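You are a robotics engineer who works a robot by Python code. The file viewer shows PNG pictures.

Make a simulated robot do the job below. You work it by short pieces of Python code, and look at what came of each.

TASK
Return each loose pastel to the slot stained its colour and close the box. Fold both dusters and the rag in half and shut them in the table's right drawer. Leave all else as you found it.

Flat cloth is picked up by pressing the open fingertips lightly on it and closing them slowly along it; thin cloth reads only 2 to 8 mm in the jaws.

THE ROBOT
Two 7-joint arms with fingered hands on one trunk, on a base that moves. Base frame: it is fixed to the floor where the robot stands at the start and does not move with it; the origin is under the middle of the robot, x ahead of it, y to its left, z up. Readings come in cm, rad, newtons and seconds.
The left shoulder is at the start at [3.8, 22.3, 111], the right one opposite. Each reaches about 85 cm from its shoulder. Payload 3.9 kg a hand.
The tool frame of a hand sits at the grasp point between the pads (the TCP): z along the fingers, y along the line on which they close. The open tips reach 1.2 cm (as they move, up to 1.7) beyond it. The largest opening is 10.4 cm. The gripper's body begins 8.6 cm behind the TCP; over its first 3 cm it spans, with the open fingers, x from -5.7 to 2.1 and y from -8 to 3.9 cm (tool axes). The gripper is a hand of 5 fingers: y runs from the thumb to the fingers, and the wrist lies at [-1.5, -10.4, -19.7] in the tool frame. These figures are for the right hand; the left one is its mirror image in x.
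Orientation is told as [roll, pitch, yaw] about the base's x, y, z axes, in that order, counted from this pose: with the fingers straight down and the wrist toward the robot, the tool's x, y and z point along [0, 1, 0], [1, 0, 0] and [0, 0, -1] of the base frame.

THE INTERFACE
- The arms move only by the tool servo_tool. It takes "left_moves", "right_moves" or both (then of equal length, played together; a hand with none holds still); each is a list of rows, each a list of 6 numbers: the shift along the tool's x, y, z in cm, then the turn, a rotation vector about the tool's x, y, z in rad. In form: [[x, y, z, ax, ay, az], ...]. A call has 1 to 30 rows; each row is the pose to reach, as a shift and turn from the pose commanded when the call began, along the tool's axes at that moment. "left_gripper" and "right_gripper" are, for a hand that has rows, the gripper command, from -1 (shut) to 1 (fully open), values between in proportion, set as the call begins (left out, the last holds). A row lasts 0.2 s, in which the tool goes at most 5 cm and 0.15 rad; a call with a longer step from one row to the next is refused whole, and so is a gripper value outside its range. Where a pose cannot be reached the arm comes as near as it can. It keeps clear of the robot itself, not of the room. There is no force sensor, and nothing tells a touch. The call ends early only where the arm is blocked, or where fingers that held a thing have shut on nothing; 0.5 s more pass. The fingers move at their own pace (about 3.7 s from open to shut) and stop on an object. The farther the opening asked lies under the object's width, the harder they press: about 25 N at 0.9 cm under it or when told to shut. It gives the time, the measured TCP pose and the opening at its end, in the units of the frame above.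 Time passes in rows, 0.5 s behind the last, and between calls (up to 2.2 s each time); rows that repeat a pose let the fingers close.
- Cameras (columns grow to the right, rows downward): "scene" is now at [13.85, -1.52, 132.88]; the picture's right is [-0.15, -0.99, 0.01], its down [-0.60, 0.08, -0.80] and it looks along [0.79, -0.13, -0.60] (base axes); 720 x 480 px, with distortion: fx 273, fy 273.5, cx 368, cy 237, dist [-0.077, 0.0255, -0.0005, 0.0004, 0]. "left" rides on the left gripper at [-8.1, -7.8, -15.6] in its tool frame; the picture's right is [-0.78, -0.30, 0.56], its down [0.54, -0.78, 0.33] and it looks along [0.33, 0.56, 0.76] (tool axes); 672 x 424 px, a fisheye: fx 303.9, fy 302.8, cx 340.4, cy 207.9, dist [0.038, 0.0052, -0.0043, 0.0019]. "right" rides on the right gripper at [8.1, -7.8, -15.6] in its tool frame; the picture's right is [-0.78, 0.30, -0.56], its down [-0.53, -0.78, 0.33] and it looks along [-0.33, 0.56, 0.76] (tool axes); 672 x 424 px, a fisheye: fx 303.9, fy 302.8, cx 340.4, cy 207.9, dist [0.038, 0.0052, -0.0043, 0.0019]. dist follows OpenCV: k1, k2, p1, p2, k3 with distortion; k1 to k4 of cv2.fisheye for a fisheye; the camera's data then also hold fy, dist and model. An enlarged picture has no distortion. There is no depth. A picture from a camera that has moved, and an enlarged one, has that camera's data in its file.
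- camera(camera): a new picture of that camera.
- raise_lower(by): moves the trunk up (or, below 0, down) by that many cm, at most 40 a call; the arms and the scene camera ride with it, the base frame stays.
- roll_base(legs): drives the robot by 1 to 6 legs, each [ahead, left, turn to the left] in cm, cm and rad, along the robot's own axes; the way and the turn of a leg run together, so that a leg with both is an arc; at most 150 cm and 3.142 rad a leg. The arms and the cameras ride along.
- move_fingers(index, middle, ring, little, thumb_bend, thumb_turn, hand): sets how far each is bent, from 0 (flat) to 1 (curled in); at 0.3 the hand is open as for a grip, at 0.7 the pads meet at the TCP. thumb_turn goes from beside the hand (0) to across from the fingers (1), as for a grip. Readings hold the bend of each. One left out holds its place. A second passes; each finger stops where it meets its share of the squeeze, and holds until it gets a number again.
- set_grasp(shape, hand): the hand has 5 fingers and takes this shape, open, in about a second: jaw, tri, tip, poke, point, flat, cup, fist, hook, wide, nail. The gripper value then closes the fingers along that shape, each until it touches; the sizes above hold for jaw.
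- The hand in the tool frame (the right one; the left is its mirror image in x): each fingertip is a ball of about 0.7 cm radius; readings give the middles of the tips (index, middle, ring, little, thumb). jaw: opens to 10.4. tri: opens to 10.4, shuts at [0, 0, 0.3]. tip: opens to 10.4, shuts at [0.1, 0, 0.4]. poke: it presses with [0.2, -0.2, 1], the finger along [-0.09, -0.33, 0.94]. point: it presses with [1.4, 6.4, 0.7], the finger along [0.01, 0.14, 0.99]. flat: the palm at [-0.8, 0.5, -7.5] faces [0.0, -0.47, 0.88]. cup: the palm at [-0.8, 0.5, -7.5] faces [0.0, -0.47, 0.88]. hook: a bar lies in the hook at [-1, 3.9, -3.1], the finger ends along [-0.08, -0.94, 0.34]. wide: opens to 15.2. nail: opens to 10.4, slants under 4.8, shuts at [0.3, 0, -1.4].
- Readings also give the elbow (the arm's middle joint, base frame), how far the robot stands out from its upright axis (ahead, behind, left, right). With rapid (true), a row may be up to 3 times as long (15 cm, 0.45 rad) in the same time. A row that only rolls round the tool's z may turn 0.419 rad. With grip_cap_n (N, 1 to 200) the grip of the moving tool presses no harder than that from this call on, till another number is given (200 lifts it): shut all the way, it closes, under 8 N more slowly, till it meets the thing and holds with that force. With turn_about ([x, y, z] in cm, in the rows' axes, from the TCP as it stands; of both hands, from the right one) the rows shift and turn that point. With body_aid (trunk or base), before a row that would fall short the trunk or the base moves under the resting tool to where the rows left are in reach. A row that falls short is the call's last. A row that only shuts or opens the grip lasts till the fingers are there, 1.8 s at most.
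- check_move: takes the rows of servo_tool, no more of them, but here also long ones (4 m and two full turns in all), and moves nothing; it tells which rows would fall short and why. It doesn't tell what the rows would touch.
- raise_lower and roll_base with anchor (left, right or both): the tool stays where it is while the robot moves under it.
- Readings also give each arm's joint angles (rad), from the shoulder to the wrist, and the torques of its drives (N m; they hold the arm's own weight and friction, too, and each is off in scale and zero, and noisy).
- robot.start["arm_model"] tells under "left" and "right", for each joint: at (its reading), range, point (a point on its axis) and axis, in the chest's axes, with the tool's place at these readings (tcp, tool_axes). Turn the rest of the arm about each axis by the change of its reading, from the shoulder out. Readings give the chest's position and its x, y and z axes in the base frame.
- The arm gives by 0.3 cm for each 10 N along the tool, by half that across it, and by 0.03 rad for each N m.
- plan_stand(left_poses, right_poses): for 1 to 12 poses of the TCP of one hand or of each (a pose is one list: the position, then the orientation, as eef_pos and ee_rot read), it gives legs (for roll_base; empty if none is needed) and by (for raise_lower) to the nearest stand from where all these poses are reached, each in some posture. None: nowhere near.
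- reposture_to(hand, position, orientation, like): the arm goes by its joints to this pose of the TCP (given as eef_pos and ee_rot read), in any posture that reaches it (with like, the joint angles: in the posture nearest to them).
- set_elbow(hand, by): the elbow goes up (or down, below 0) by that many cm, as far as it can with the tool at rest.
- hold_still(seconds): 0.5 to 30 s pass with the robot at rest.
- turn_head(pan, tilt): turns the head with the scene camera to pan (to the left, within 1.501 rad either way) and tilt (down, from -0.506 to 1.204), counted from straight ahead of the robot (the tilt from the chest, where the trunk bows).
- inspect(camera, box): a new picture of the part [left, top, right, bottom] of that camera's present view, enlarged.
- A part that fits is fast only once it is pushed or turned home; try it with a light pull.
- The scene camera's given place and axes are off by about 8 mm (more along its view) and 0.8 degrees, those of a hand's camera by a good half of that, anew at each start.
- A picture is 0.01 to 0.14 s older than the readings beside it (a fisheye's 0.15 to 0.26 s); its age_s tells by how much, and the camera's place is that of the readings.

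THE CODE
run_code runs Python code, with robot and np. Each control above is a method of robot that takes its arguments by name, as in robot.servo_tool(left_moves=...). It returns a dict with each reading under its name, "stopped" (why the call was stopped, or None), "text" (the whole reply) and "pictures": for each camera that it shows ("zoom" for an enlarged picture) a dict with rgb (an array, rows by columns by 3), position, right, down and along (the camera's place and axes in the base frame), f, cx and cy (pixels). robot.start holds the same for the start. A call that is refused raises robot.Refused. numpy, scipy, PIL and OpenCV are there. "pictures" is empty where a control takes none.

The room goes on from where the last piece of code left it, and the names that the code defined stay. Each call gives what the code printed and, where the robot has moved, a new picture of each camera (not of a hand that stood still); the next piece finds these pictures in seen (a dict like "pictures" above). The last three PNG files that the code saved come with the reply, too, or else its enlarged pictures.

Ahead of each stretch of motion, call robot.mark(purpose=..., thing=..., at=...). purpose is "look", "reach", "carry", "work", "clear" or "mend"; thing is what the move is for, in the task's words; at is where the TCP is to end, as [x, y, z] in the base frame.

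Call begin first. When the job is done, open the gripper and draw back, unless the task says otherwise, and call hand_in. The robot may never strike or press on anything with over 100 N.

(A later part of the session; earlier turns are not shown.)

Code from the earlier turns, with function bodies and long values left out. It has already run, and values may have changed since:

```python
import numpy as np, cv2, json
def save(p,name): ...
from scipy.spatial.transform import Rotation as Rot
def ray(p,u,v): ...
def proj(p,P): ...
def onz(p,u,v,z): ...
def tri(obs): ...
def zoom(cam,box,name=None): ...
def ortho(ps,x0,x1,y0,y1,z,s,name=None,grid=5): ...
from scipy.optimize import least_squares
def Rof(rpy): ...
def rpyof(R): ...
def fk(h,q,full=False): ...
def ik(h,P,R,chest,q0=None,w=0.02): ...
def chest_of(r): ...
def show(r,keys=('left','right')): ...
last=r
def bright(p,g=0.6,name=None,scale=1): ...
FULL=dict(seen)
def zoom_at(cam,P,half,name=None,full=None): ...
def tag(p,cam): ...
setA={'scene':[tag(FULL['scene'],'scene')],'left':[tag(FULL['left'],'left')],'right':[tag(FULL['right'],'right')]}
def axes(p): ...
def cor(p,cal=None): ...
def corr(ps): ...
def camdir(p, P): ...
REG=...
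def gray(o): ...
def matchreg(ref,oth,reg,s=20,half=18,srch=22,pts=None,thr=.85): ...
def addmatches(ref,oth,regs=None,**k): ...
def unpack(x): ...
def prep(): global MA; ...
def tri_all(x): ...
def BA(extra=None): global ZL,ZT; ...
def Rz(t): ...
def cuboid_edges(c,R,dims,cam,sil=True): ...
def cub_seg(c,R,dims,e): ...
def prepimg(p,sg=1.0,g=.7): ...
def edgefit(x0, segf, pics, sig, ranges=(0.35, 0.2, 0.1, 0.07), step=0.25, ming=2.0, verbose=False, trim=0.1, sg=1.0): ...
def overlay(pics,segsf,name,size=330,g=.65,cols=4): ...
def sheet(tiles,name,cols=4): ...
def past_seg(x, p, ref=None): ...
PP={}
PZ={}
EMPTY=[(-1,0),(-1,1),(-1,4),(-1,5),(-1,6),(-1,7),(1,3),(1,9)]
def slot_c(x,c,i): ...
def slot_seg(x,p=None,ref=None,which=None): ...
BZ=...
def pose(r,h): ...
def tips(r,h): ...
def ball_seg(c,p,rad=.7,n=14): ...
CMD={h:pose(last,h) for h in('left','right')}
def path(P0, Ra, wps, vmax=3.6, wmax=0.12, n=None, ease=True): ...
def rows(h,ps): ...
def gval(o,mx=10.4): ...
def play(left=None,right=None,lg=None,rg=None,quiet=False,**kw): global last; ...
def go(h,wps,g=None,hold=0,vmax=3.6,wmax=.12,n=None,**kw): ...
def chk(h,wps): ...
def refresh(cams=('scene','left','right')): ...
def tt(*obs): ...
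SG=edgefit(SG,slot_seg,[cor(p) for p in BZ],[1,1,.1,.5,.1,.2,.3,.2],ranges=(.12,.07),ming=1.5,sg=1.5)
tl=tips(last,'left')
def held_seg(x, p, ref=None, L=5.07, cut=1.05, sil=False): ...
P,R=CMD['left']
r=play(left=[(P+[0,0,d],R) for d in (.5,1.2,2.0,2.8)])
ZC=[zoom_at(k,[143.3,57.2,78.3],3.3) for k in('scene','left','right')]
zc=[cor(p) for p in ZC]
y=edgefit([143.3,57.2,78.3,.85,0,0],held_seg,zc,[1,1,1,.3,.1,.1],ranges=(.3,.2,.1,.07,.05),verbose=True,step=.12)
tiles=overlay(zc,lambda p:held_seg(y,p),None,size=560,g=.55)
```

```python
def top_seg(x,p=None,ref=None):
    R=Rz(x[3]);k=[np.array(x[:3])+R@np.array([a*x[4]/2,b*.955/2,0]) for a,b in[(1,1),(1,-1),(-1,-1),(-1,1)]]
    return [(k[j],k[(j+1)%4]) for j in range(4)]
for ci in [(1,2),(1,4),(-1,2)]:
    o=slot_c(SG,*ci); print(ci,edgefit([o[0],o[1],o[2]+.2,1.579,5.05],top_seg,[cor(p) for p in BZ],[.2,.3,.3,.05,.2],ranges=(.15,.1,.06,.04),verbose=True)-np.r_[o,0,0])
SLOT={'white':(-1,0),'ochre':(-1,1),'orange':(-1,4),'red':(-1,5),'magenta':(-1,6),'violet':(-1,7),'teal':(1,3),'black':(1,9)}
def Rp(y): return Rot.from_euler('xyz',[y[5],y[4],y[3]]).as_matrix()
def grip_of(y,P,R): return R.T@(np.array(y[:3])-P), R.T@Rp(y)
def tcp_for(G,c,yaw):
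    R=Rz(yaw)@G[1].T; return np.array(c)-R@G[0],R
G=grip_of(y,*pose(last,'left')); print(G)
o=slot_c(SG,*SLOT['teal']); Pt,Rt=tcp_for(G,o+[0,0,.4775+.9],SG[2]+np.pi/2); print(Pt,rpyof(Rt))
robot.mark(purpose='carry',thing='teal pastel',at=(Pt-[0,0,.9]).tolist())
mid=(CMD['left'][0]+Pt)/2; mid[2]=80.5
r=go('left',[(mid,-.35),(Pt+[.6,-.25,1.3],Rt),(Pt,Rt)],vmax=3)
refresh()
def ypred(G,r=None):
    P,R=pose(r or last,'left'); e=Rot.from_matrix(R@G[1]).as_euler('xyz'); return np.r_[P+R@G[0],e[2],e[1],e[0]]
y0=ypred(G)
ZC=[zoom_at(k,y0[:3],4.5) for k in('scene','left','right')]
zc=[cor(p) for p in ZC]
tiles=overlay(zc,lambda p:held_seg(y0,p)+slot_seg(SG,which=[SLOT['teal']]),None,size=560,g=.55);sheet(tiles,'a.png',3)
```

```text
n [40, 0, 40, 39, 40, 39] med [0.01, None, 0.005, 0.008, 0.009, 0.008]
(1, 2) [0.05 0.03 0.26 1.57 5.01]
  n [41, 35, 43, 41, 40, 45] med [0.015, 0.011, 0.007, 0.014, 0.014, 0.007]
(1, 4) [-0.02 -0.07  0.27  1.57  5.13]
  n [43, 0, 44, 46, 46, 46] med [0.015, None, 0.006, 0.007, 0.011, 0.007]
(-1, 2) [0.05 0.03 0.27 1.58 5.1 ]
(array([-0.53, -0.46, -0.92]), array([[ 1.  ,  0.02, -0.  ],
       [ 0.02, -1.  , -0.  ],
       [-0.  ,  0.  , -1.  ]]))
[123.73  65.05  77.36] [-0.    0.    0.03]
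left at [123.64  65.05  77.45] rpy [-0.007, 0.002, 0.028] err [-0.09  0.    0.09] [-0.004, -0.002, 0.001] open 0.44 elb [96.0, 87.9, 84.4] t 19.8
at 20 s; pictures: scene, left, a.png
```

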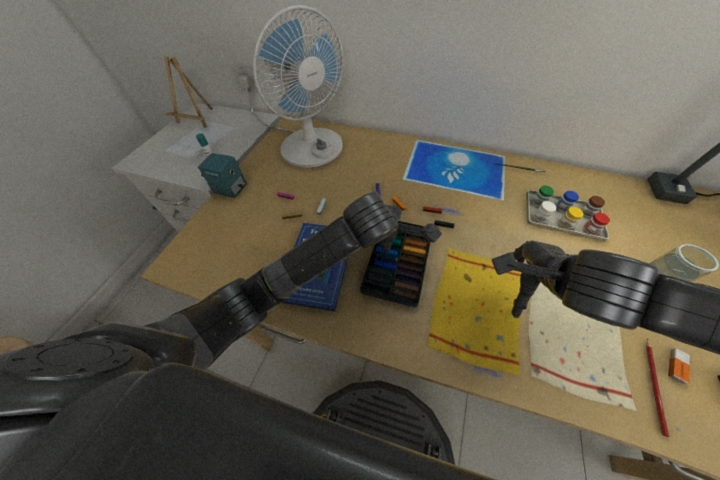

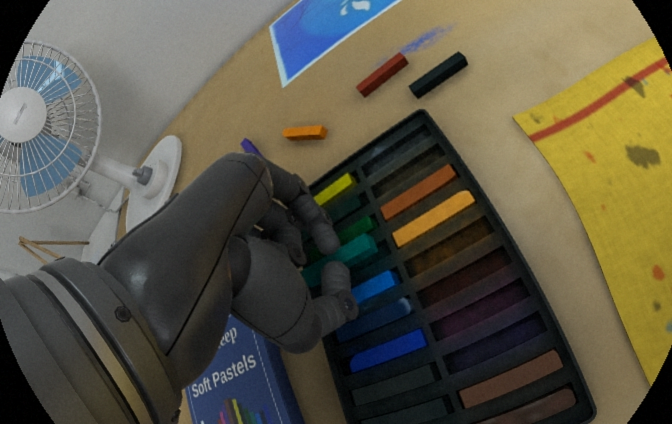

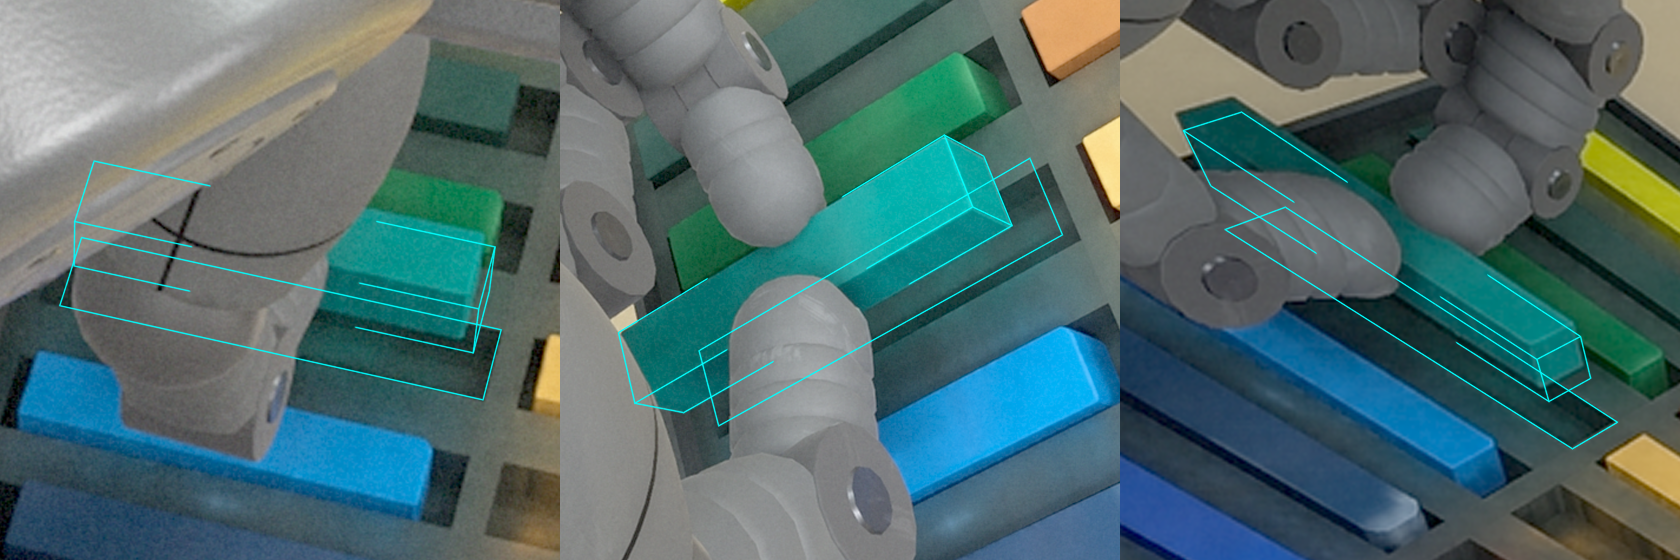

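```python
FILLED={}
zb=[cor(p) for p in BZ]
for c_ in(1,-1):
    for i in range(10):
        if (c_,i) in EMPTY: continue
        o=slot_c(SG,c_,i); FILLED[(c_,i)]=edgefit([o[0],o[1],o[2]+.265,1.579,5.05],top_seg,zb,[.2,.4,.01,.05,.3],ranges=(.3,.15,.08,.05),ming=1.5,sg=1.5)
        print((c_,i),FILLED[(c_,i)]-np.r_[o,0,0])
def rect_seg(x,p=None,ref=None,trim=.6):  # x,y,z,yaw,lenx,leny
    R=Rz(x[3]);k=[np.array(x[:3])+R@np.array([a*x[4]/2,b*x[5]/2,0]) for a,b in[(1,1),(1,-1),(-1,-1),(-1,1)]]
    S=[]
    for j in range(4):
        P,Q=k[j],k[(j+1)%4];d=(Q-P)/np.linalg.norm(Q-P);S.append((P+trim*d,Q-trim*d))
    return S
RIM=edgefit([SG[0],SG[1],77.25,SG[2],20.5,12.65],rect_seg,zb,[.3,.3,.3,.02,.4,.4],ranges=(.15,.1,.06),verbose=True,trim=0);print(RIM.round(3).tolist())
overlay(zb,lambda p:rect_seg(RIM)+sum([top_seg(v) for v in FILLED.values()],[]),'b.png',size=700,cols=3,g=.5)
```

```text
(1, 0) [ 0.01 -0.03  0.27  1.6   5.23]
(1, 1) [0.   0.03 0.28 1.58 5.35]
(1, 2) [0.04 0.23 0.28 1.57 5.15]
(1, 4) [-0.02  0.27  0.27  1.57  5.09]
(1, 5) [ 0.04 -0.05  0.26  1.57  5.04]
(1, 6) [-0.01 -0.11  0.27  1.57  5.12]
(1, 7) [-0.06 -0.04  0.27  1.58  5.42]
(1, 8) [-0.03 -0.05  0.27  1.58  5.41]
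(-1, 2) [0.05 0.03 0.27 1.58 5.1 ]
(-1, 3) [-0.01 -0.05  0.27  1.59  5.16]
(-1, 8) [-0.03 -0.08  0.27  1.58  5.1 ]
(-1, 9) [-0.05 -0.05  0.27  1.56  5.09]
  n [141, 141, 74, 109, 165, 137] med [0.024, 0.005, 0.006, 0.003, 0.013, 0.012]
[120.474, 61.654, 77.359, 0.009, 20.526, 12.737]
at 20 s; pictures: none, as the robot has not moved
```

```python
for ci,dy,L in [((1,2),.03,5.01),((1,4),-.07,5.1),((1,0),.15,5.05),((1,6),-.35,4.8),((1,5),-.2,5.0)]:
    o=slot_c(SG,*ci); FILLED[ci]=edgefit([o[0],o[1]+dy,o[2]+.265,1.579,L],top_seg,zb,[.2,.2,.01,.05,.2],ranges=(.1,.06,.04),ming=1.5,sg=1.5);print(ci,FILLED[ci]-np.r_[o,0,0])
for k in[(1,1),(1,7),(1,8)]: FILLED.pop(k)
STILL=list(EMPTY)
def boxmodel(): return np.array(slot_seg(SG,which=STILL)+sum([top_seg(v) for v in FILLED.values()],[])+rect_seg(RIM)) if STILL else np.array(sum([top_seg(v) for v in FILLED.values()],[])+rect_seg(RIM))
def subdiv(S,l=1.0):
    out=[]
    for P,Q in S:
        n=max(1,int(round(np.linalg.norm(Q-P)/l))); k=np.linspace(P,Q,n+1); out+=list(zip(k[:-1],k[1:]))
    return np.array(out)
CAPS=[((-.35,-1.3,-1.45),(-.3,-3.6,-2.1),.95),((-.3,-3.6,-2.1),(0,-4.2,-5.),1.15),((0,-4.2,-5.),(0,-3,-9.),1.9),((-.45,.75,-1.35),(-.6,1.9,-2.4),.85),((-.6,1.9,-2.4),(-.8,3.3,-4.5),1.0),((-.8,3.3,-4.5),(-1,2.5,-8.5),1.2),
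 ((1,1,-4.2),(3.8,0.5,-6),1.5),((1,2.5,-6),(4,2,-7),1.8),((0,0,-9),(3,0,-9),2.8),((1,-2,-11),(1.5,-10.4,-19.7),4.8),((-8.1,-7.8,-16.5),(0,-8,-17),2.2)]
def segdist(A,B,C,D):  # distance of sight lines A->B(n) to capsule axis C-D
    ts=np.linspace(0,1,9)[:,None]; K=C+ts*(D-C); d=B-A; L2=(d*d).sum(1)
    s=np.clip(((K-A)@d.T)/L2,0,1); return np.linalg.norm(A+s[...,None]*d-K[:,None],axis=2).min(0)
def occluded(p,X,extra=()):
    P,R=pose(last,'left'); m=np.zeros(len(X),bool)
    for i,(a,b,rad) in enumerate(CAPS):
        if p['cam']=='left' and i>=9: continue
        m|=segdist(p['position'],X,P+R@np.array(a),P+R@np.array(b))<rad
    for a,b,rad in extra: m|=segdist(p['position'],X,a,b)<rad
    return m
def score(pics,Ss,shifts,cap=12):
    tot=np.zeros(len(shifts));N=0
    for p,S in zip(pics,Ss):
        if not len(S): continue
        if '_g' not in p:
            im=prepimg(p,2.0); p['_g']=(cv2.Sobel(im,cv2.CV_32F,1,0)/4,cv2.Sobel(im,cv2.CV_32F,0,1)/4)
        gx,gy=p['_g'];H,W=gx.shape[:2]
        X=np.concatenate([S[:,0]+t*(S[:,1]-S[:,0]) for t in(.2,.5,.8)]);D=np.tile(S[:,1]-S[:,0],(3,1))
        uv=proj(p,X);t=proj(p,X+.01*D)-uv;t/=np.linalg.norm(t,axis=1)[:,None]
        ok=(uv[:,0]>15)&(uv[:,0]<W-15)&(uv[:,1]>15)&(uv[:,1]<H-15);X=X[ok];t=t[ok]
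        U=proj(p,(X[None]+shifts[:,None]).reshape(-1,3)).round().astype(int).reshape(len(shifts),-1,2)
        u=U[...,0].clip(0,W-1);v=U[...,1].clip(0,H-1)
        g=np.linalg.norm(-gx[v,u]*t[None,:,1:2]+gy[v,u]*t[None,:,0:1],axis=2); tot+=(g/(g+cap)).sum(1);N+=len(X)
    return tot/max(N,1)
def register(pics,model,piv,extra=(),rng=.45,verbose=True,occ=True,sig=(.25,.005)):
    ps=[cor(p) for p in pics]; S=subdiv(model); piv=np.array(piv,float)
    if occ: S=S[~(occluded(ps[0],S[:,0],extra)|occluded(ps[0],S[:,1],extra))]
    d=piv-ps[0]['position'];d/=np.linalg.norm(d);a=np.cross(d,ps[0]['down']);a/=np.linalg.norm(a);b=np.cross(d,a)
    g=np.arange(-rng,rng+.001,.03);sh=np.array([i*a+j*b for i in g for j in g]); sc=score(ps,[S]*len(ps),sh,cap=5); t0=sh[sc.argmax()]
    def segf(x,p,ref): return (S-piv)@Rot.from_rotvec(x[3:]).as_matrix().T+piv+x[:3]
    x=edgefit(np.r_[t0,0,0,0],segf,ps,[sig[0]]*3+[sig[1]]*3,ranges=(.1,.06,.05),verbose=verbose,ming=1.5,sg=1.5,step=.3)
    if verbose: print(pics[0]['cam'],'reg',x[:3],x[3:].round(4).tolist())
    Rm=Rot.from_rotvec(x[3:]).as_matrix()
    def apply(p):
        q=cor(p); q['position']=Rm.T@(q['position']-piv-x[:3])+piv
        for k in('right','down','along'): q[k]=Rm.T@q[k]
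        return q
    return apply,x
def held_vis(y,p,L):
    S=subdiv(held_seg(y,p,L=L,cut=0),.5); return ~(occluded(p,S[:,0])|occluded(p,S[:,1]))
def fit_held(y0,zs,L=5.07,rng=.3,sig=(.3,.3,.3,.1,.06,.06)):
    y0=np.array(y0,float)
    full=lambda y,p,ref:subdiv(held_seg(y,p,ref,L=L,cut=0),.5)
    vis={id(p):held_vis(y0,p,L) for p in zs}
    g=np.arange(-rng,rng+.001,.05);sh=np.array([[i,j,k] for i in g for j in g for k in g])
    sc=score(zs,[full(y0,p,y0)[vis[id(p)]] for p in zs],sh,cap=5); y1=y0.copy(); y1[:3]+=sh[sc.argmax()]
    loc={}
    for p in zs: loc[id(p)]=(full(y0,p,y0)[vis[id(p)]]-y0[:3])@Rp(y0)
    segf=lambda y,p,ref:loc[id(p)]@Rp(y).T+y[:3]
    y=edgefit(y1,segf,zs,sig,ranges=(.14,.1,.06,.05),verbose=True,step=.12,ming=1.5,sg=1.3)
    return y,lambda p:list(segf(y,p,y))
def measure(name,G,png='a.png',cams=('scene','left','right'),L=None):
    refresh(); y0=ypred(G); o=slot_c(SG,*SLOT[name]); L=L or LEN[name]
    ax=Rp(y0)[:,0]; ex=[(y0[:3]-2.3*ax,y0[:3]+2.3*ax,.85)]; zs=[];regs={}
    for k in cams:
        z=zoom_at(k,y0[:3],4.2); w=zoom_at(k,(o+np.array([SG[0],SG[1]-1.5,SG[3]]))/2,8)
        ap,x=register([z,w],boxmodel(),o,ex); zs.append(ap(z)); regs[k]=x
    if 'left' in regs:
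        x=regs['left']; y0[:3]=Rot.from_rotvec(x[3:]).as_matrix().T@(y0[:3]-o-x[:3])+o
    y,sf=fit_held(y0,zs,L,rng=.2)
    sheet(overlay(zs,lambda p:sf(p)+slot_seg(SG,which=[SLOT[name]]),None,size=540,g=.55),png,3)
    d=Rz(SG[2]).T@(y[:3]-o); dy=(y[3]-SG[2])%np.pi-np.pi/2
    print(name,'vs slot: across %.3f along %.3f bottom above foam %.3f yaw %.4f pitch %.3f roll %.3f'%(d[0],d[1],d[2]-.4775,dy,y[4],y[5]))
    return y
LEN={n:5.07 for n in SLOT}
y=measure('teal',G)
```

```text
(1, 2) [0.04 0.05 0.28 1.57 4.98]
(1, 4) [-0.02 -0.09  0.27  1.57  5.1 ]
(1, 0) [0.   0.08 0.27 1.6  5.01]
(1, 6) [-0.   -0.36  0.26  1.57  4.62]
(1, 5) [ 0.04 -0.16  0.26  1.57  4.98]
  n [127, 362] med [0.01, 0.015]
scene reg [-0. -0. -0.] [0.0, 0.0, 0.0]
  n [83, 448] med [0.011, 0.008]
left reg [-0.1  -0.15 -0.13] [-0.0031, -0.0011, -0.0014]
  n [297, 520] med [0.01, 0.01]
right reg [-0.    0.02  0.01] [-0.0012, 0.0015, 0.0004]
  n [44, 67, 73] med [0.006, 0.005, 0.007]
teal vs slot: across 0.020 along 0.168 bottom above foam 1.072 yaw 0.0022 pitch -0.005 roll -0.009
at 20 s; pictures: a.png
```

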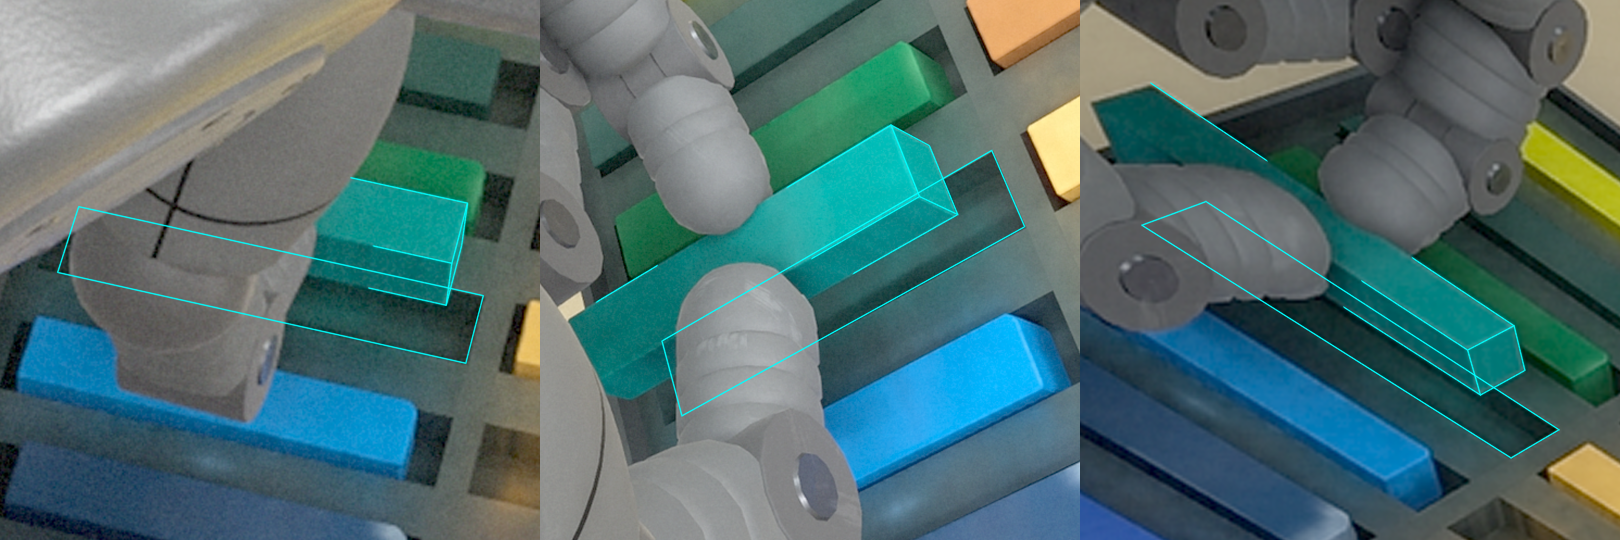

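```python
def correct(name,y,h,n=3,g=None):
    o=slot_c(SG,*SLOT[name]); dy=(y[3]-SG[2])%np.pi-np.pi/2
    P,R=CMD['left']; d=o+[0,0,.4775+h]-y[:3]
    dR=Rz(-dy) if abs(dy)>.006 else np.eye(3)
    Pm,_=pose(last,'left'); d=d+(np.eye(3)-dR)@(y[:3]-Pm)
    ps=[]
    for k in range(1,n+1):
        a=min(1,k/(n-1)) if n>1 else 1; b=np.sin(np.pi/2*k/n)
        ps.append((P+np.r_[a*d[:2],b*d[2]],dR@R))
    return play(left=ps,lg=g)
G=grip_of(y,*pose(last,'left'))
r=correct('teal',y,.05)
y=measure('teal',G)
```

```text
left at [123.63  64.88  76.44] rpy [-0.005, 0.002, 0.028] err [-0.08  0.    0.1 ] [-0.002, -0.001, 0.001] open 0.44 elb [95.6, 87.8, 84.1] t 20.7
  n [109, 331] med [0.008, 0.007]
scene reg [ 0.03 -0.03 -0.05] [-0.0015, 0.0018, -0.0013]
  n [69, 428] med [0.012, 0.008]
left reg [-0.11 -0.2  -0.25] [-0.0034, -0.0007, -0.0007]
  n [184, 488] med [0.009, 0.012]
right reg [-0. -0. -0.] [0.0, 0.0, 0.0]
  n [15, 72, 70] med [0.013, 0.004, 0.005]
teal vs slot: across -0.055 along 0.013 bottom above foam 0.305 yaw 0.0070 pitch -0.014 roll -0.004
at 21 s; pictures: scene, left, a.png
```

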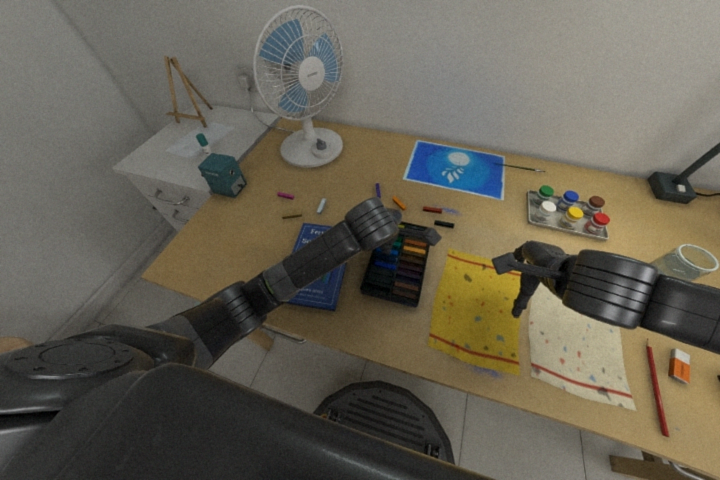

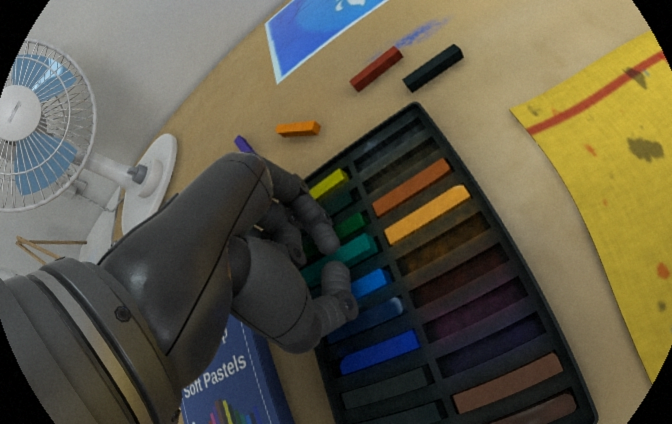

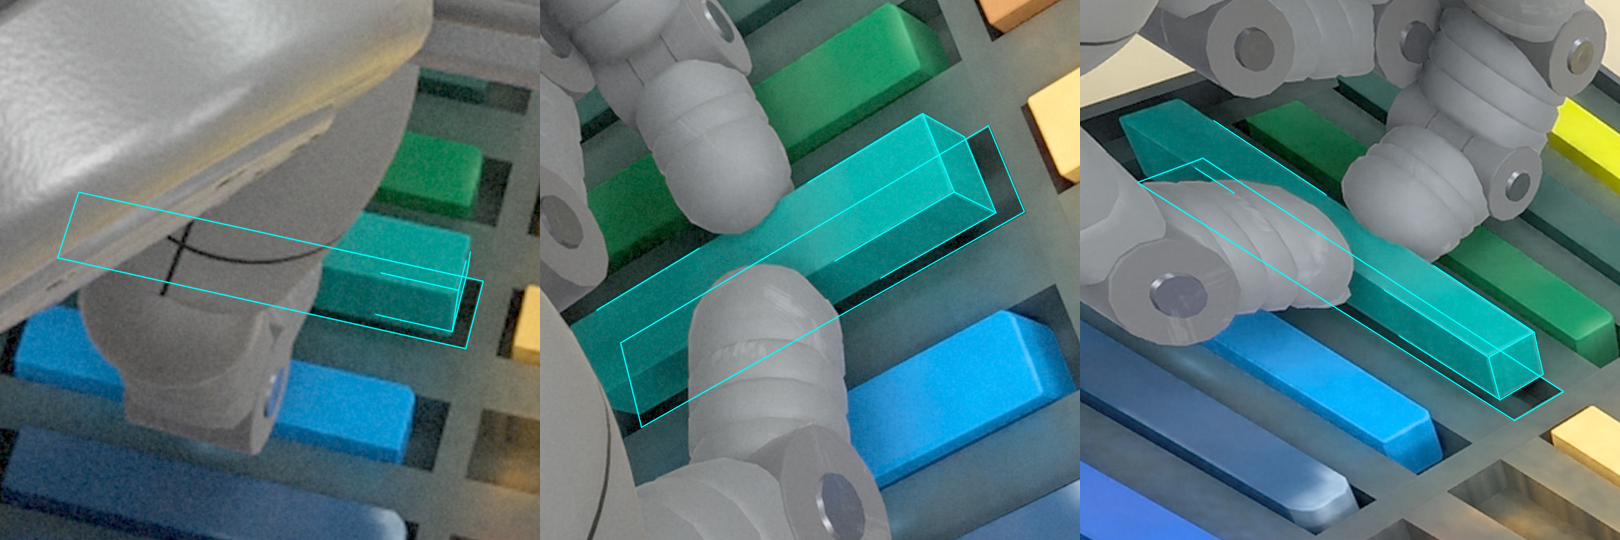

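```python
print(last['left_fingertips'],last['left_joint torques'],last['left_joint angles'])
print(G[0],grip_of(y,*pose(last,'left'))[0])
y=measure('teal',grip_of(y,*pose(last,'left')))
```

```text
[[-0.37, 0.75, -1.31], [0.85, -0.23, -5.75], [2.45, -0.63, -6.29], [3.66, -0.59, -6.9], [-0.32, -1.33, -1.49]] [11.22, 0.1, 3.42, 5.07, -0.55, 0.66, 0.06] [0.583, 0.354, -0.731, 1.963, 0.136, -1.618, 0.827]
[-0.38 -0.34 -1.01] [-0.36 -0.41 -1.25]
  n [112, 329] med [0.007, 0.007]
scene reg [ 0.03 -0.03 -0.05] [-0.0013, 0.0018, -0.0012]
  n [70, 428] med [0.007, 0.008]
left reg [-0.11 -0.2  -0.25] [-0.0032, -0.0005, -0.0009]
  n [184, 489] med [0.009, 0.013]
right reg [-0. -0. -0.] [0.0, 0.0, 0.0]
  n [12, 82, 77] med [0.012, 0.003, 0.006]
teal vs slot: across -0.035 along 0.026 bottom above foam 0.276 yaw 0.0043 pitch -0.010 roll -0.002
at 21 s; pictures: a.png
```

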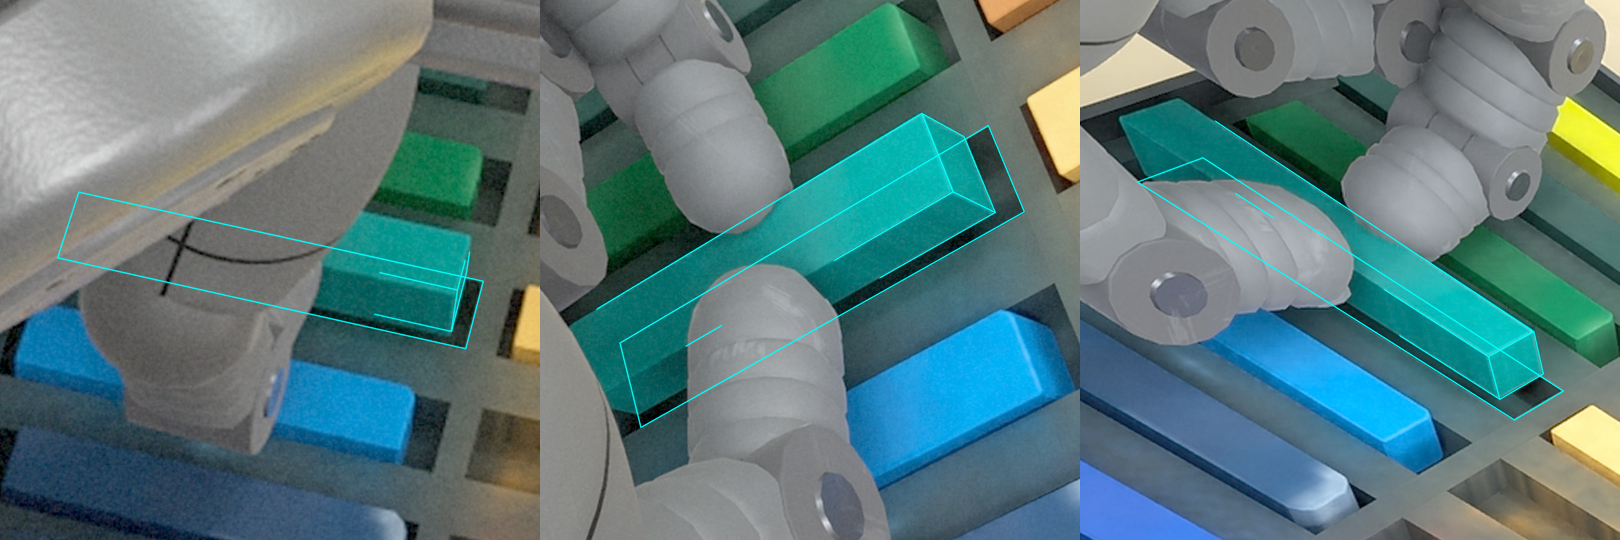

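```python
G=grip_of(y,*pose(last,'left'))
r=correct('teal',y,-.05,n=2); print(last['left_fingertips'][::4],last['left_joint torques'])
y=measure('teal',G)
```

```text
left at [123.73  64.88  76.16] rpy [-0.005, 0.002, 0.028] err [-0.02  0.03  0.14] [-0.002, -0.001, 0.001] open 0.44 elb [95.5, 87.8, 84.1] t 21.5
[[-0.36, 0.68, -1.42], [-0.32, -1.33, -1.49]] [11.51, 0.17, 3.21, 4.92, -0.46, 0.6, 0.08]
  n [111, 329] med [0.007, 0.008]
scene reg [ 0.05 -0.03 -0.04] [-0.0015, 0.0017, -0.0017]
  n [61, 422] med [0.01, 0.009]
left reg [-0.12 -0.17 -0.16] [-0.0038, 0.0005, -0.0015]
  n [173, 478] med [0.008, 0.013]
right reg [-0. -0. -0.] [0.0, 0.0, 0.0]
  n [28, 34, 45] med [0.005, 0.014, 0.006]
teal vs slot: across -0.124 along 0.108 bottom above foam 0.018 yaw 0.0261 pitch -0.045 roll -0.098
at 22 s; pictures: scene, a.png
```

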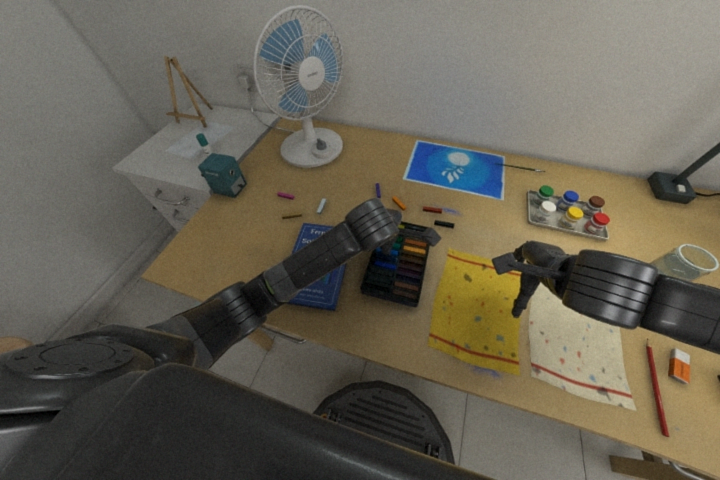

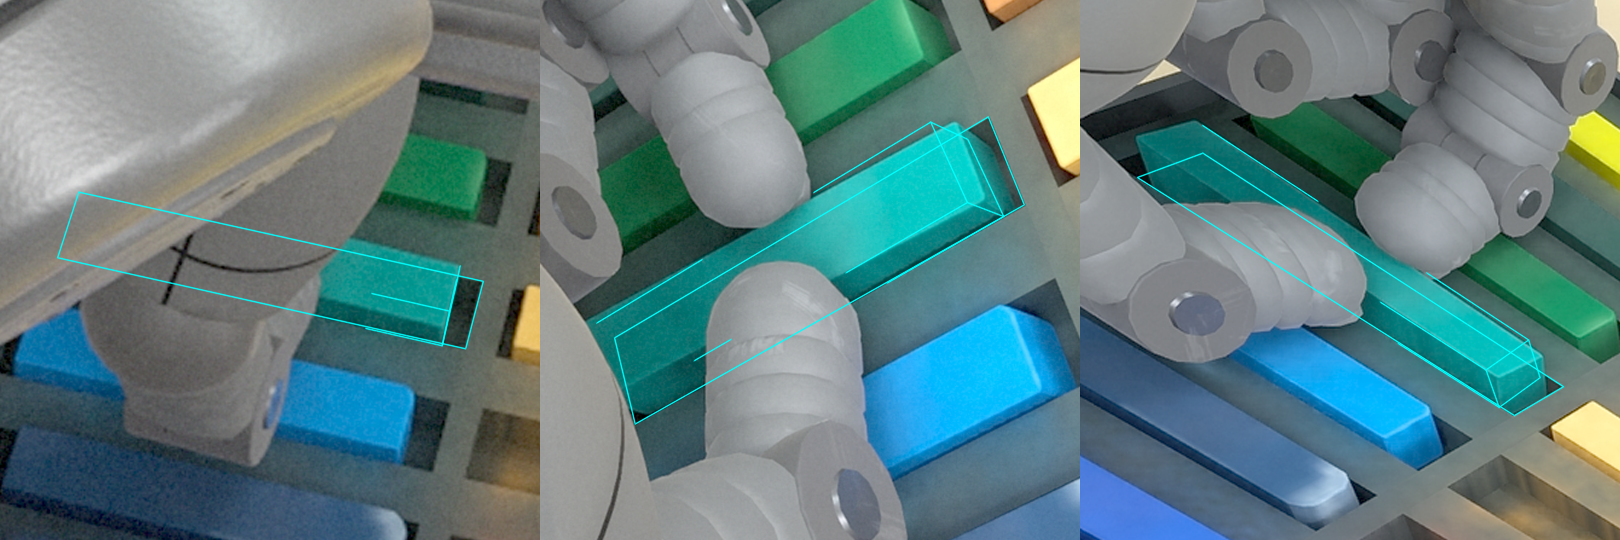

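```python
def views(name,c,cams=('scene','left','right'),occ=True):
    o=slot_c(SG,*SLOT[name]); ex=[(o+[0,-2.3,.5],o+[0,2.3,.5],.95)]; zs=[]
    for k in cams:
        z=zoom_at(k,c,4.2); w=zoom_at(k,(o+np.array([SG[0],SG[1]-1.5,SG[3]]))/2,8)
        ap,x=register([z,w],boxmodel(),o,ex,verbose=False); zs.append(ap(z))
    return zs
o=slot_c(SG,*SLOT['teal']); zs=views('teal',o+[0,0,.4])
for p,n in zip(zs[1:],'ab'): bright(p,.5,n+'.png',1.4)
for pit in(-.15,-.1,-.05,0,.05):
  for dz in(0,):
    y0=np.r_[o+[0,0,.2],SG[2]+np.pi/2,pit,0]; y,sf=fit_held(y0,zs,5.07,rng=.35)
    print(pit,y[:3]-o,y[3:],score(zs,[np.array(sf(p)) for p in zs],np.zeros((1,3)),cap=5))
```

```text
n [17, 69, 18] med [0.005, 0.009, 0.012]
-0.15 [ 0.15  0.17 -0.03] [ 1.6  -0.12 -0.11] [0.71]
  n [13, 65, 45] med [0.004, 0.009, 0.011]
-0.1 [0.1  0.12 0.08] [ 1.57 -0.04 -0.11] [0.71]
  n [24, 63, 45] med [0.005, 0.01, 0.013]
-0.05 [0.09 0.13 0.1 ] [ 1.58 -0.06 -0.11] [0.72]
  n [25, 52, 50] med [0.009, 0.01, 0.006]
0 [-0.09 -0.19  0.45] [ 1.57  0.01 -0.11] [0.69]
  n [25, 51, 50] med [0.008, 0.01, 0.007]
0.05 [-0.09 -0.19  0.45] [ 1.57  0.01 -0.11] [0.68]
at 22 s; pictures: a.png, b.png
```

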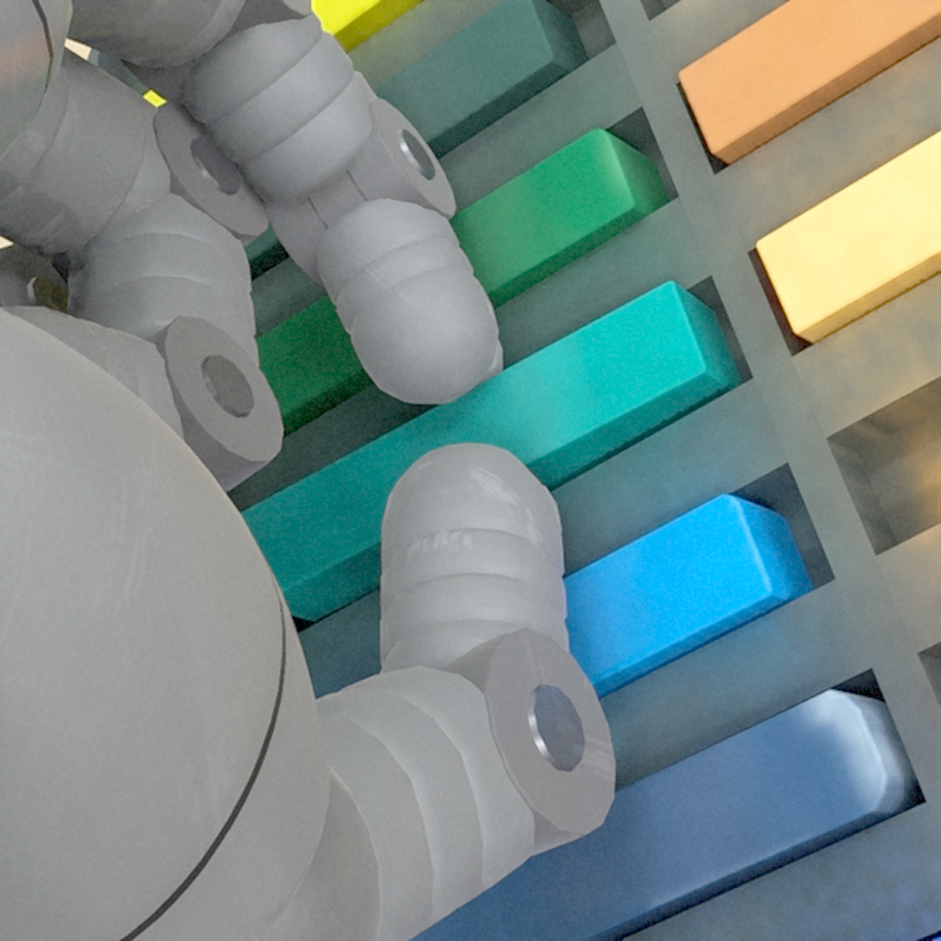

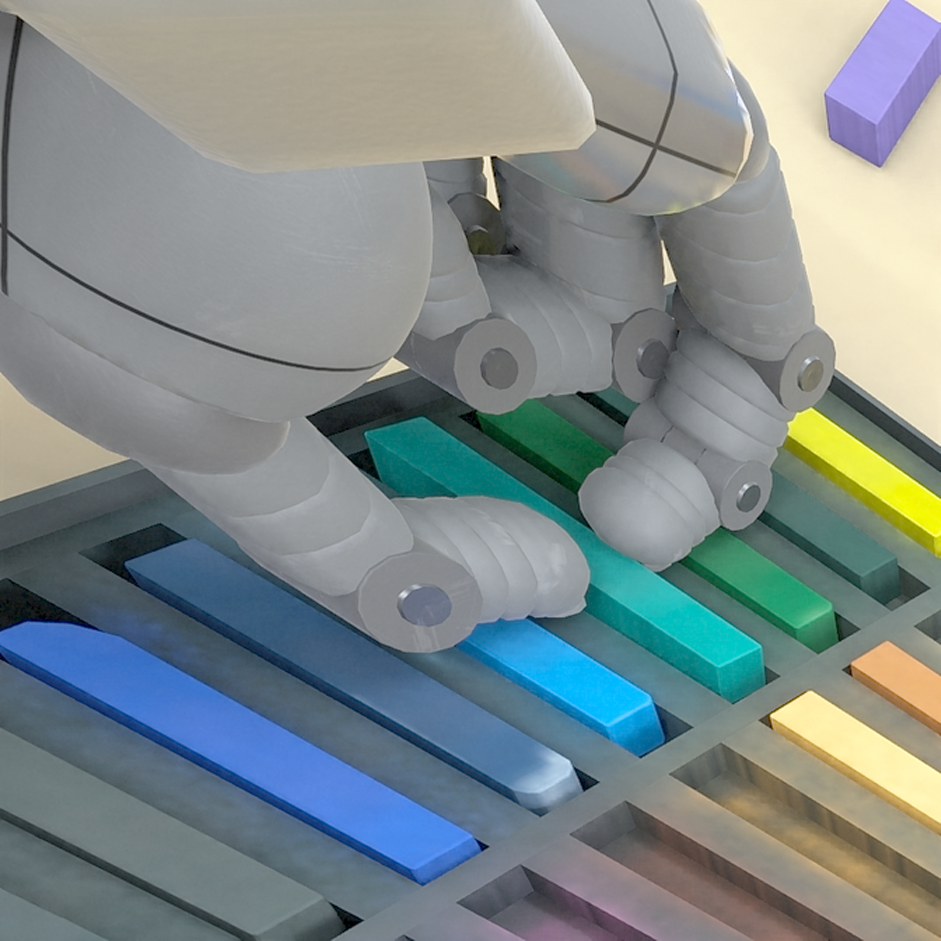

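```python
ap,xr=register([zoom_at('scene',[120,60,77],10)],boxmodel(),SG[[0,1,3]])
for n in('white','ochre','magenta'):
    z=zoom_at('scene',[PP[n][0],PP[n][1],76],4.5)
    ps=[ap(z)]+[cor(p) for p in PZ[n] if p['cam']!='scene']
    PP[n]=edgefit(PP[n],past_seg,ps,[1,1,.3,.05,.002],ranges=(.15,.1,.07),verbose=True); print(n,PP[n].round(3).tolist())
def grasp_pose(n,z=74.75):
    x=PP[n]; yw=(x[2]-np.pi/2+.015+np.pi/2+.2)%np.pi-np.pi/2-.2; R=Rof([0,0,yw])
    tg=np.array([x[0],x[1],0])-R@np.array([-.45,-.25,0]); tg[2]=z; return tg,R
for n in PP: print(n,grasp_pose(n)[0],rpyof(grasp_pose(n)[1])[2])
def release_to(cur,nxt,top=80.2):
    P,R=CMD['left']; tg,Rg=grasp_pose(nxt)
    robot.mark(purpose='clear',thing=cur+' pastel',at=(P+[0,0,2.2]).tolist())
    play(left=[(P+[0,0,d],R) for d in(0,.05,.7,2.2)],lg=gval(2.1))
    if SLOT[cur] in STILL: STILL.remove(SLOT[cur])
def approach(nxt,top=80.2):
    P,R=CMD['left']; tg,Rg=grasp_pose(nxt)
    robot.mark(purpose='reach',thing=nxt+' pastel',at=tg.tolist())
    Rm=Rot.from_rotvec(.5*Rot.from_matrix(Rg@R.T).as_rotvec()).as_matrix()@R
    mid=(P+tg)/2; mid[2]=top
    ps=path(P,R,[(mid,Rm),(tg+[0,0,3.2],Rg)],3.6,.12)
    ps+=[(tg+[0,0,d],Rg) for d in(2.0,1.0,.35,0)]
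    return play(left=ps)
def check_pick(n,png='a.png'):
    refresh(); x=PP[n]; P,R=pose(last,'left'); c=np.array([x[0],x[1],ZT+.4775])
    z=cor(zoom_at('left',c,4)); y0=np.r_[c,x[2],0,0]
    y,sf=fit_held(y0,[z],LEN[n],rng=.3,sig=(.3,.3,.3,.05,.003,.003))
    print(n,'in tool frame',R.T@(y[:3]-P),'as mapped',R.T@(c-P),'yaw',round(y[3]-x[2],3),'tips',last['left_fingertips'][::4])
    zs=[z]+[cor(zoom_at(k,c,4)) for k in('scene','right') if 0<proj(FULL[k],c)[0][0]<670 and 0<proj(FULL[k],c)[0][1]<420]
    sheet(overlay(zs,lambda p:sf(z) if p is z else past_seg(x,p),None,size=450,g=.55),png,3)
    return y
release_to('teal','black'); approach('black')
y=check_pick('black')
bright(zoom_at('scene',[121,61.5,77],11),.55,'b.png',1.2)
```

```text
n [439] med [0.01]
scene reg [ 0.07 -0.02 -0.07] [0.0008, -0.0004, -0.0018]
  n [52] med [0.002]
white [131.295, 85.612, 0.07, 5.111, 0.955]
  n [45, 49] med [0.018, 0.006]
ochre [126.138, 92.078, 2.016, 5.005, 0.958]
  n [25, 48] med [0.055, 0.004]
magenta [132.386, 97.091, 1.546, 5.082, 0.956]
violet [141.74  72.22  74.75] -1.188075663798097
orange [138.49  65.74  74.75] -0.6776857619424307
teal [144.01  57.13  74.75] -0.7073025277787468
red [138.24  56.83  74.75] 0.09765862376705375
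black [134.21  53.17  74.75] 0.04153581649926358
white [131.76  85.4   74.75] -1.4858519340176741
ochre [126.16  92.59  74.75] 0.4606381761293285
magenta [132.64  97.54  74.75] -0.009341902244768108
left at [123.65  64.84  78.29] rpy [-0.005, 0.002, 0.028] err [-0.1  -0.01  0.07] [-0.002, -0.001, 0.001] open 2.41 elb [96.4, 87.5, 84.5] t 23.9
left at [134.13  53.17  74.81] rpy [0.002, 0.002, 0.037] err [-0.08  0.    0.06] [0.002, 0.002, -0.005] open 2.28 elb [103.7, 76.5, 88.7] t 26.3
  n [75] med [0.004]
black in tool frame [-0.78 -0.19 -0.62] as mapped [-0.45 -0.17 -1.04] yaw -0.0 tips [[-0.19, 1.8, -1.39], [-0.24, -1.99, -1.52]]
at 26 s; pictures: scene, left, a.png, b.png
```

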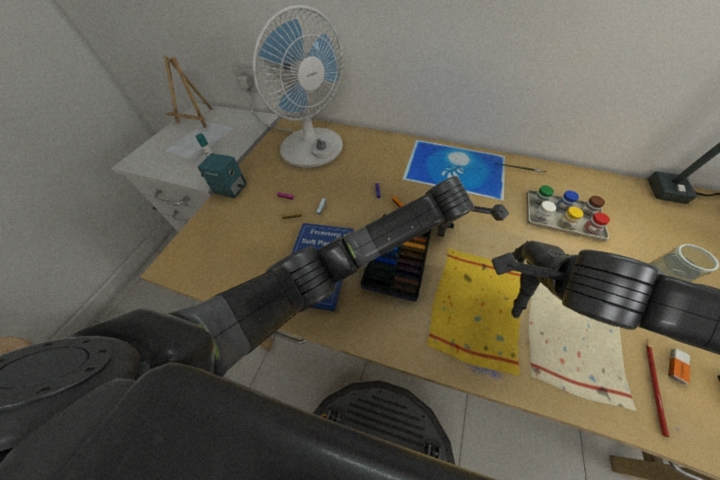

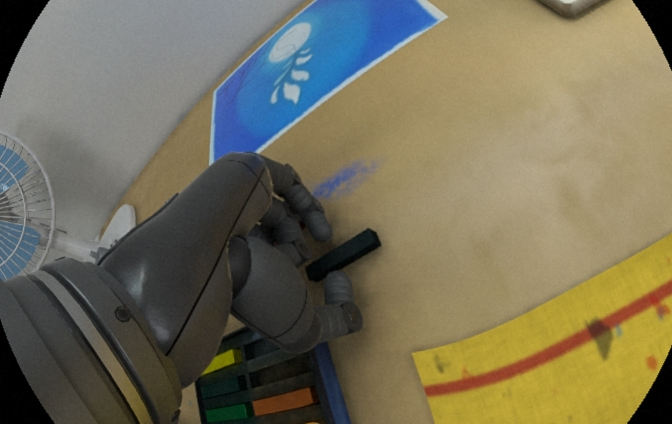

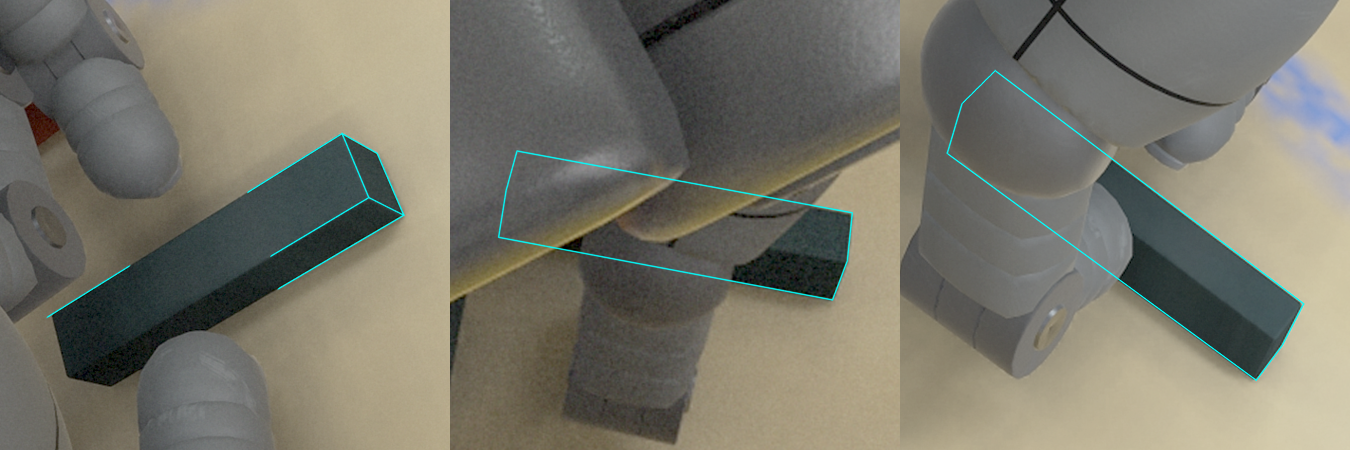

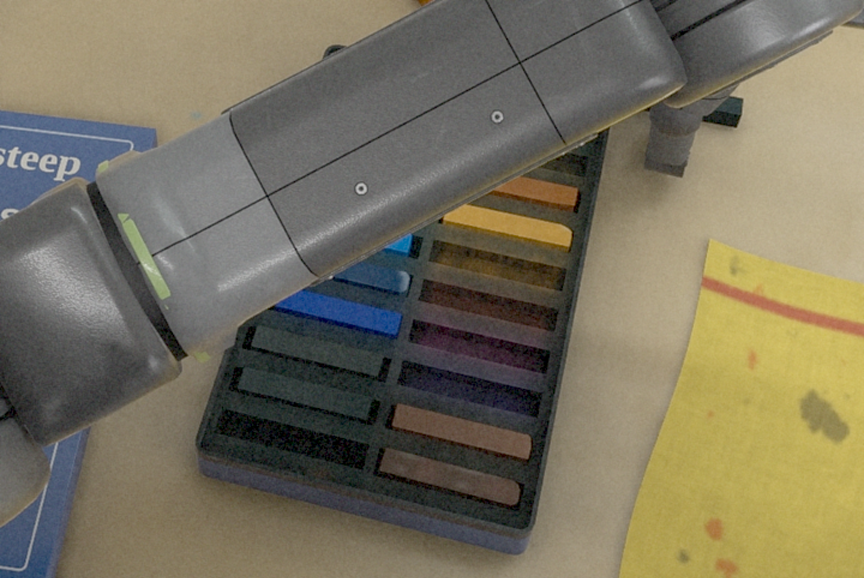

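```python
REG['pic']=(147,170,36,68,ZT+.01);REG['yel']=(102,129,33,53,ZT+.12);REG['whi']=(101,128,13,33,ZT+.15);REG['lid']=(104,127,72,89,ZL);REG['smu']=(138.5,142,48,53.5,ZT);REG['dot']=(126.5,130.5,71.5,76,ZT)
REFS={'pic':setA['scene'],'smu':setA['left'],'yel':setA['right'],'lid':setA['left'],'whi':setA['scene'],'dot':setA['left']}
def register_tex(pics,regs,piv,verbose=True):
    X=[];D=[];p0=cor(pics[0]); piv=np.array(piv,float)
    for n in regs:
        ms=matchreg(REFS[n],pics,REG[n],thr=.8)
        if not ms: continue
        d=np.array([b-a for a,b in ms]); md=np.median(d,0); ms=[m for m,e in zip(ms,d) if np.linalg.norm(e-md)<.5]
        if verbose: print(n,len(ms),md[:2],end='; ')
        for a,b in ms: X.append(a); u=b-p0['position']; D.append(u/np.linalg.norm(u))
    X=np.array(X);D=np.array(D)
    def f(x,raw=False):
        Y=(X-piv)@Rot.from_rotvec(x[3:]).as_matrix().T+piv+x[:3]-p0['position']; e=np.cross(Y,D)
        if raw: return np.linalg.norm(e,axis=1)
        r=e.ravel()/.03; return np.r_[np.sign(r)*np.sqrt(np.log1p(r*r)),x[:3]/.3,x[3:]/.006]
    x=least_squares(f,np.zeros(6),x_scale=[.1]*3+[.003]*3).x
    if verbose: print('texreg',x[:3],x[3:].round(4).tolist(),'med',np.median(f(x,True)).round(3))
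    Rm=Rot.from_rotvec(x[3:]).as_matrix()
    def apply(p):
        q=cor(p); q['position']=Rm.T@(q['position']-piv-x[:3])+piv
        for k in('right','down','along'): q[k]=Rm.T@q[k]
        return q
    return apply,x
c=np.array([PP['black'][0],PP['black'][1],ZT+.4775])
pl=[FULL['left']]+[zoom_at('left',P,h) for P,h in[((153,47,75),8),((140,51,75),3),((123,44,75),6)]]
apl,xl=register_tex(pl,['pic','smu','yel'],c)
P,R=pose(last,'left'); print('black in tool',R.T@(c+xl[:3]-P))
pr=[FULL['right']]+[zoom_at('right',P,h) for P,h in[((121,43,75),8),((110,43,75),8),((122,61,77),9),((140,51,75),3)]]
apr,xr=register_tex(pr,['yel','smu','pic'],[121,61,77])
psn=[FULL['scene']]+[zoom_at('scene',P,h) for P,h in[((116,43,75),12),((116,61,77),8),((113,80,77),8),((158,50,75),10)]]
aps,xs=register_tex(psn,['yel','pic','lid'],[121,61,77])
SG0=SG.copy();RIM0=RIM.copy();FILLED0={k:v.copy() for k,v in FILLED.items()}
def setbox(t):
    global SG,RIM
    o=np.r_[SG0[:2],0];T=lambda v:Rz(t[2])@(np.array(v)-o)+o+[t[0],t[1],0]
    SG=SG0.copy();SG[:2]+=t[:2];SG[2]+=t[2]
    RIM=RIM0.copy();RIM[:3]=T(RIM0[:3]);RIM[3]+=t[2]
    for k,v in FILLED0.items(): FILLED[k]=np.r_[T(v[:3]),v[3]+t[2],v[4]]
def fitbox(ps,t0,rng=(2,.6),ang=.06,occ=True):
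    setbox(np.zeros(3)); S=subdiv(boxmodel()); o=np.r_[SG0[:2],0]
    T=lambda t,S:(S-o)@Rz(t[2]).T+o+[t[0],t[1],0]
    vis={id(p):~(occluded(p,T(t0,S)[:,0])|occluded(p,T(t0,S)[:,1])) if occ else np.ones(len(S),bool) for p in ps}
    sh=np.array([[i,j,0] for i in np.arange(-rng[0],rng[0]+.001,.06) for j in np.arange(-rng[1],rng[1]+.001,.06)]); best=(-1,)
    for a in np.arange(-ang,ang+.001,.01):
        t=np.array(t0,float)+[0,0,a]; sc=score(ps,[T(t,S[vis[id(p)]]) for p in ps],sh,cap=5)
        if sc.max()>best[0]: best=(sc.max(),t+sh[sc.argmax()])
    t=edgefit(best[1],lambda t,p,ref:T(t,S[vis[id(p)]]),ps,[1,1,.1],ranges=(.12,.08,.05),verbose=True,ming=1.5,sg=1.5,step=.3)
    print('box',best[0].round(2),t.round(3).tolist()); setbox(t); return t
ps=[apr(pr[3]),aps(psn[2])]
BT=fitbox(ps,[1.0,0,0],rng=(1.0,.6))
overlay(ps,lambda p:list(boxmodel()),'a.png',size=800,cols=2,g=.55)
```

```text
pic 18 [-0.91 -0.57]; smu 4 [-0.39 -0.45]; yel 10 [ 0.11 -0.3 ]; texreg [ 0.03 -0.34 -0.48] [-0.0011, 0.0008, -0.0008] med 0.015
black in tool [-0.79 -0.15 -0.56]
yel 50 [0.   0.01]; smu 4 [-0.03  0.05]; pic 8 [-0.06  0.03]; texreg [-0.01  0.02 -0.03] [-0.0008, 0.0003, 0.0006] med 0.013
yel 41 [-0.  0.]; pic 27 [-0.   -0.01]; lid 15 [-0.   -0.01]; texreg [ 0.01 -0.   -0.02] [-0.0002, -0.0003, -0.0002] med 0.01
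  n [660, 436] med [0.013, 0.009]
box 0.78 [1.288, 0.27, -0.0]
at 26 s; pictures: a.png
```

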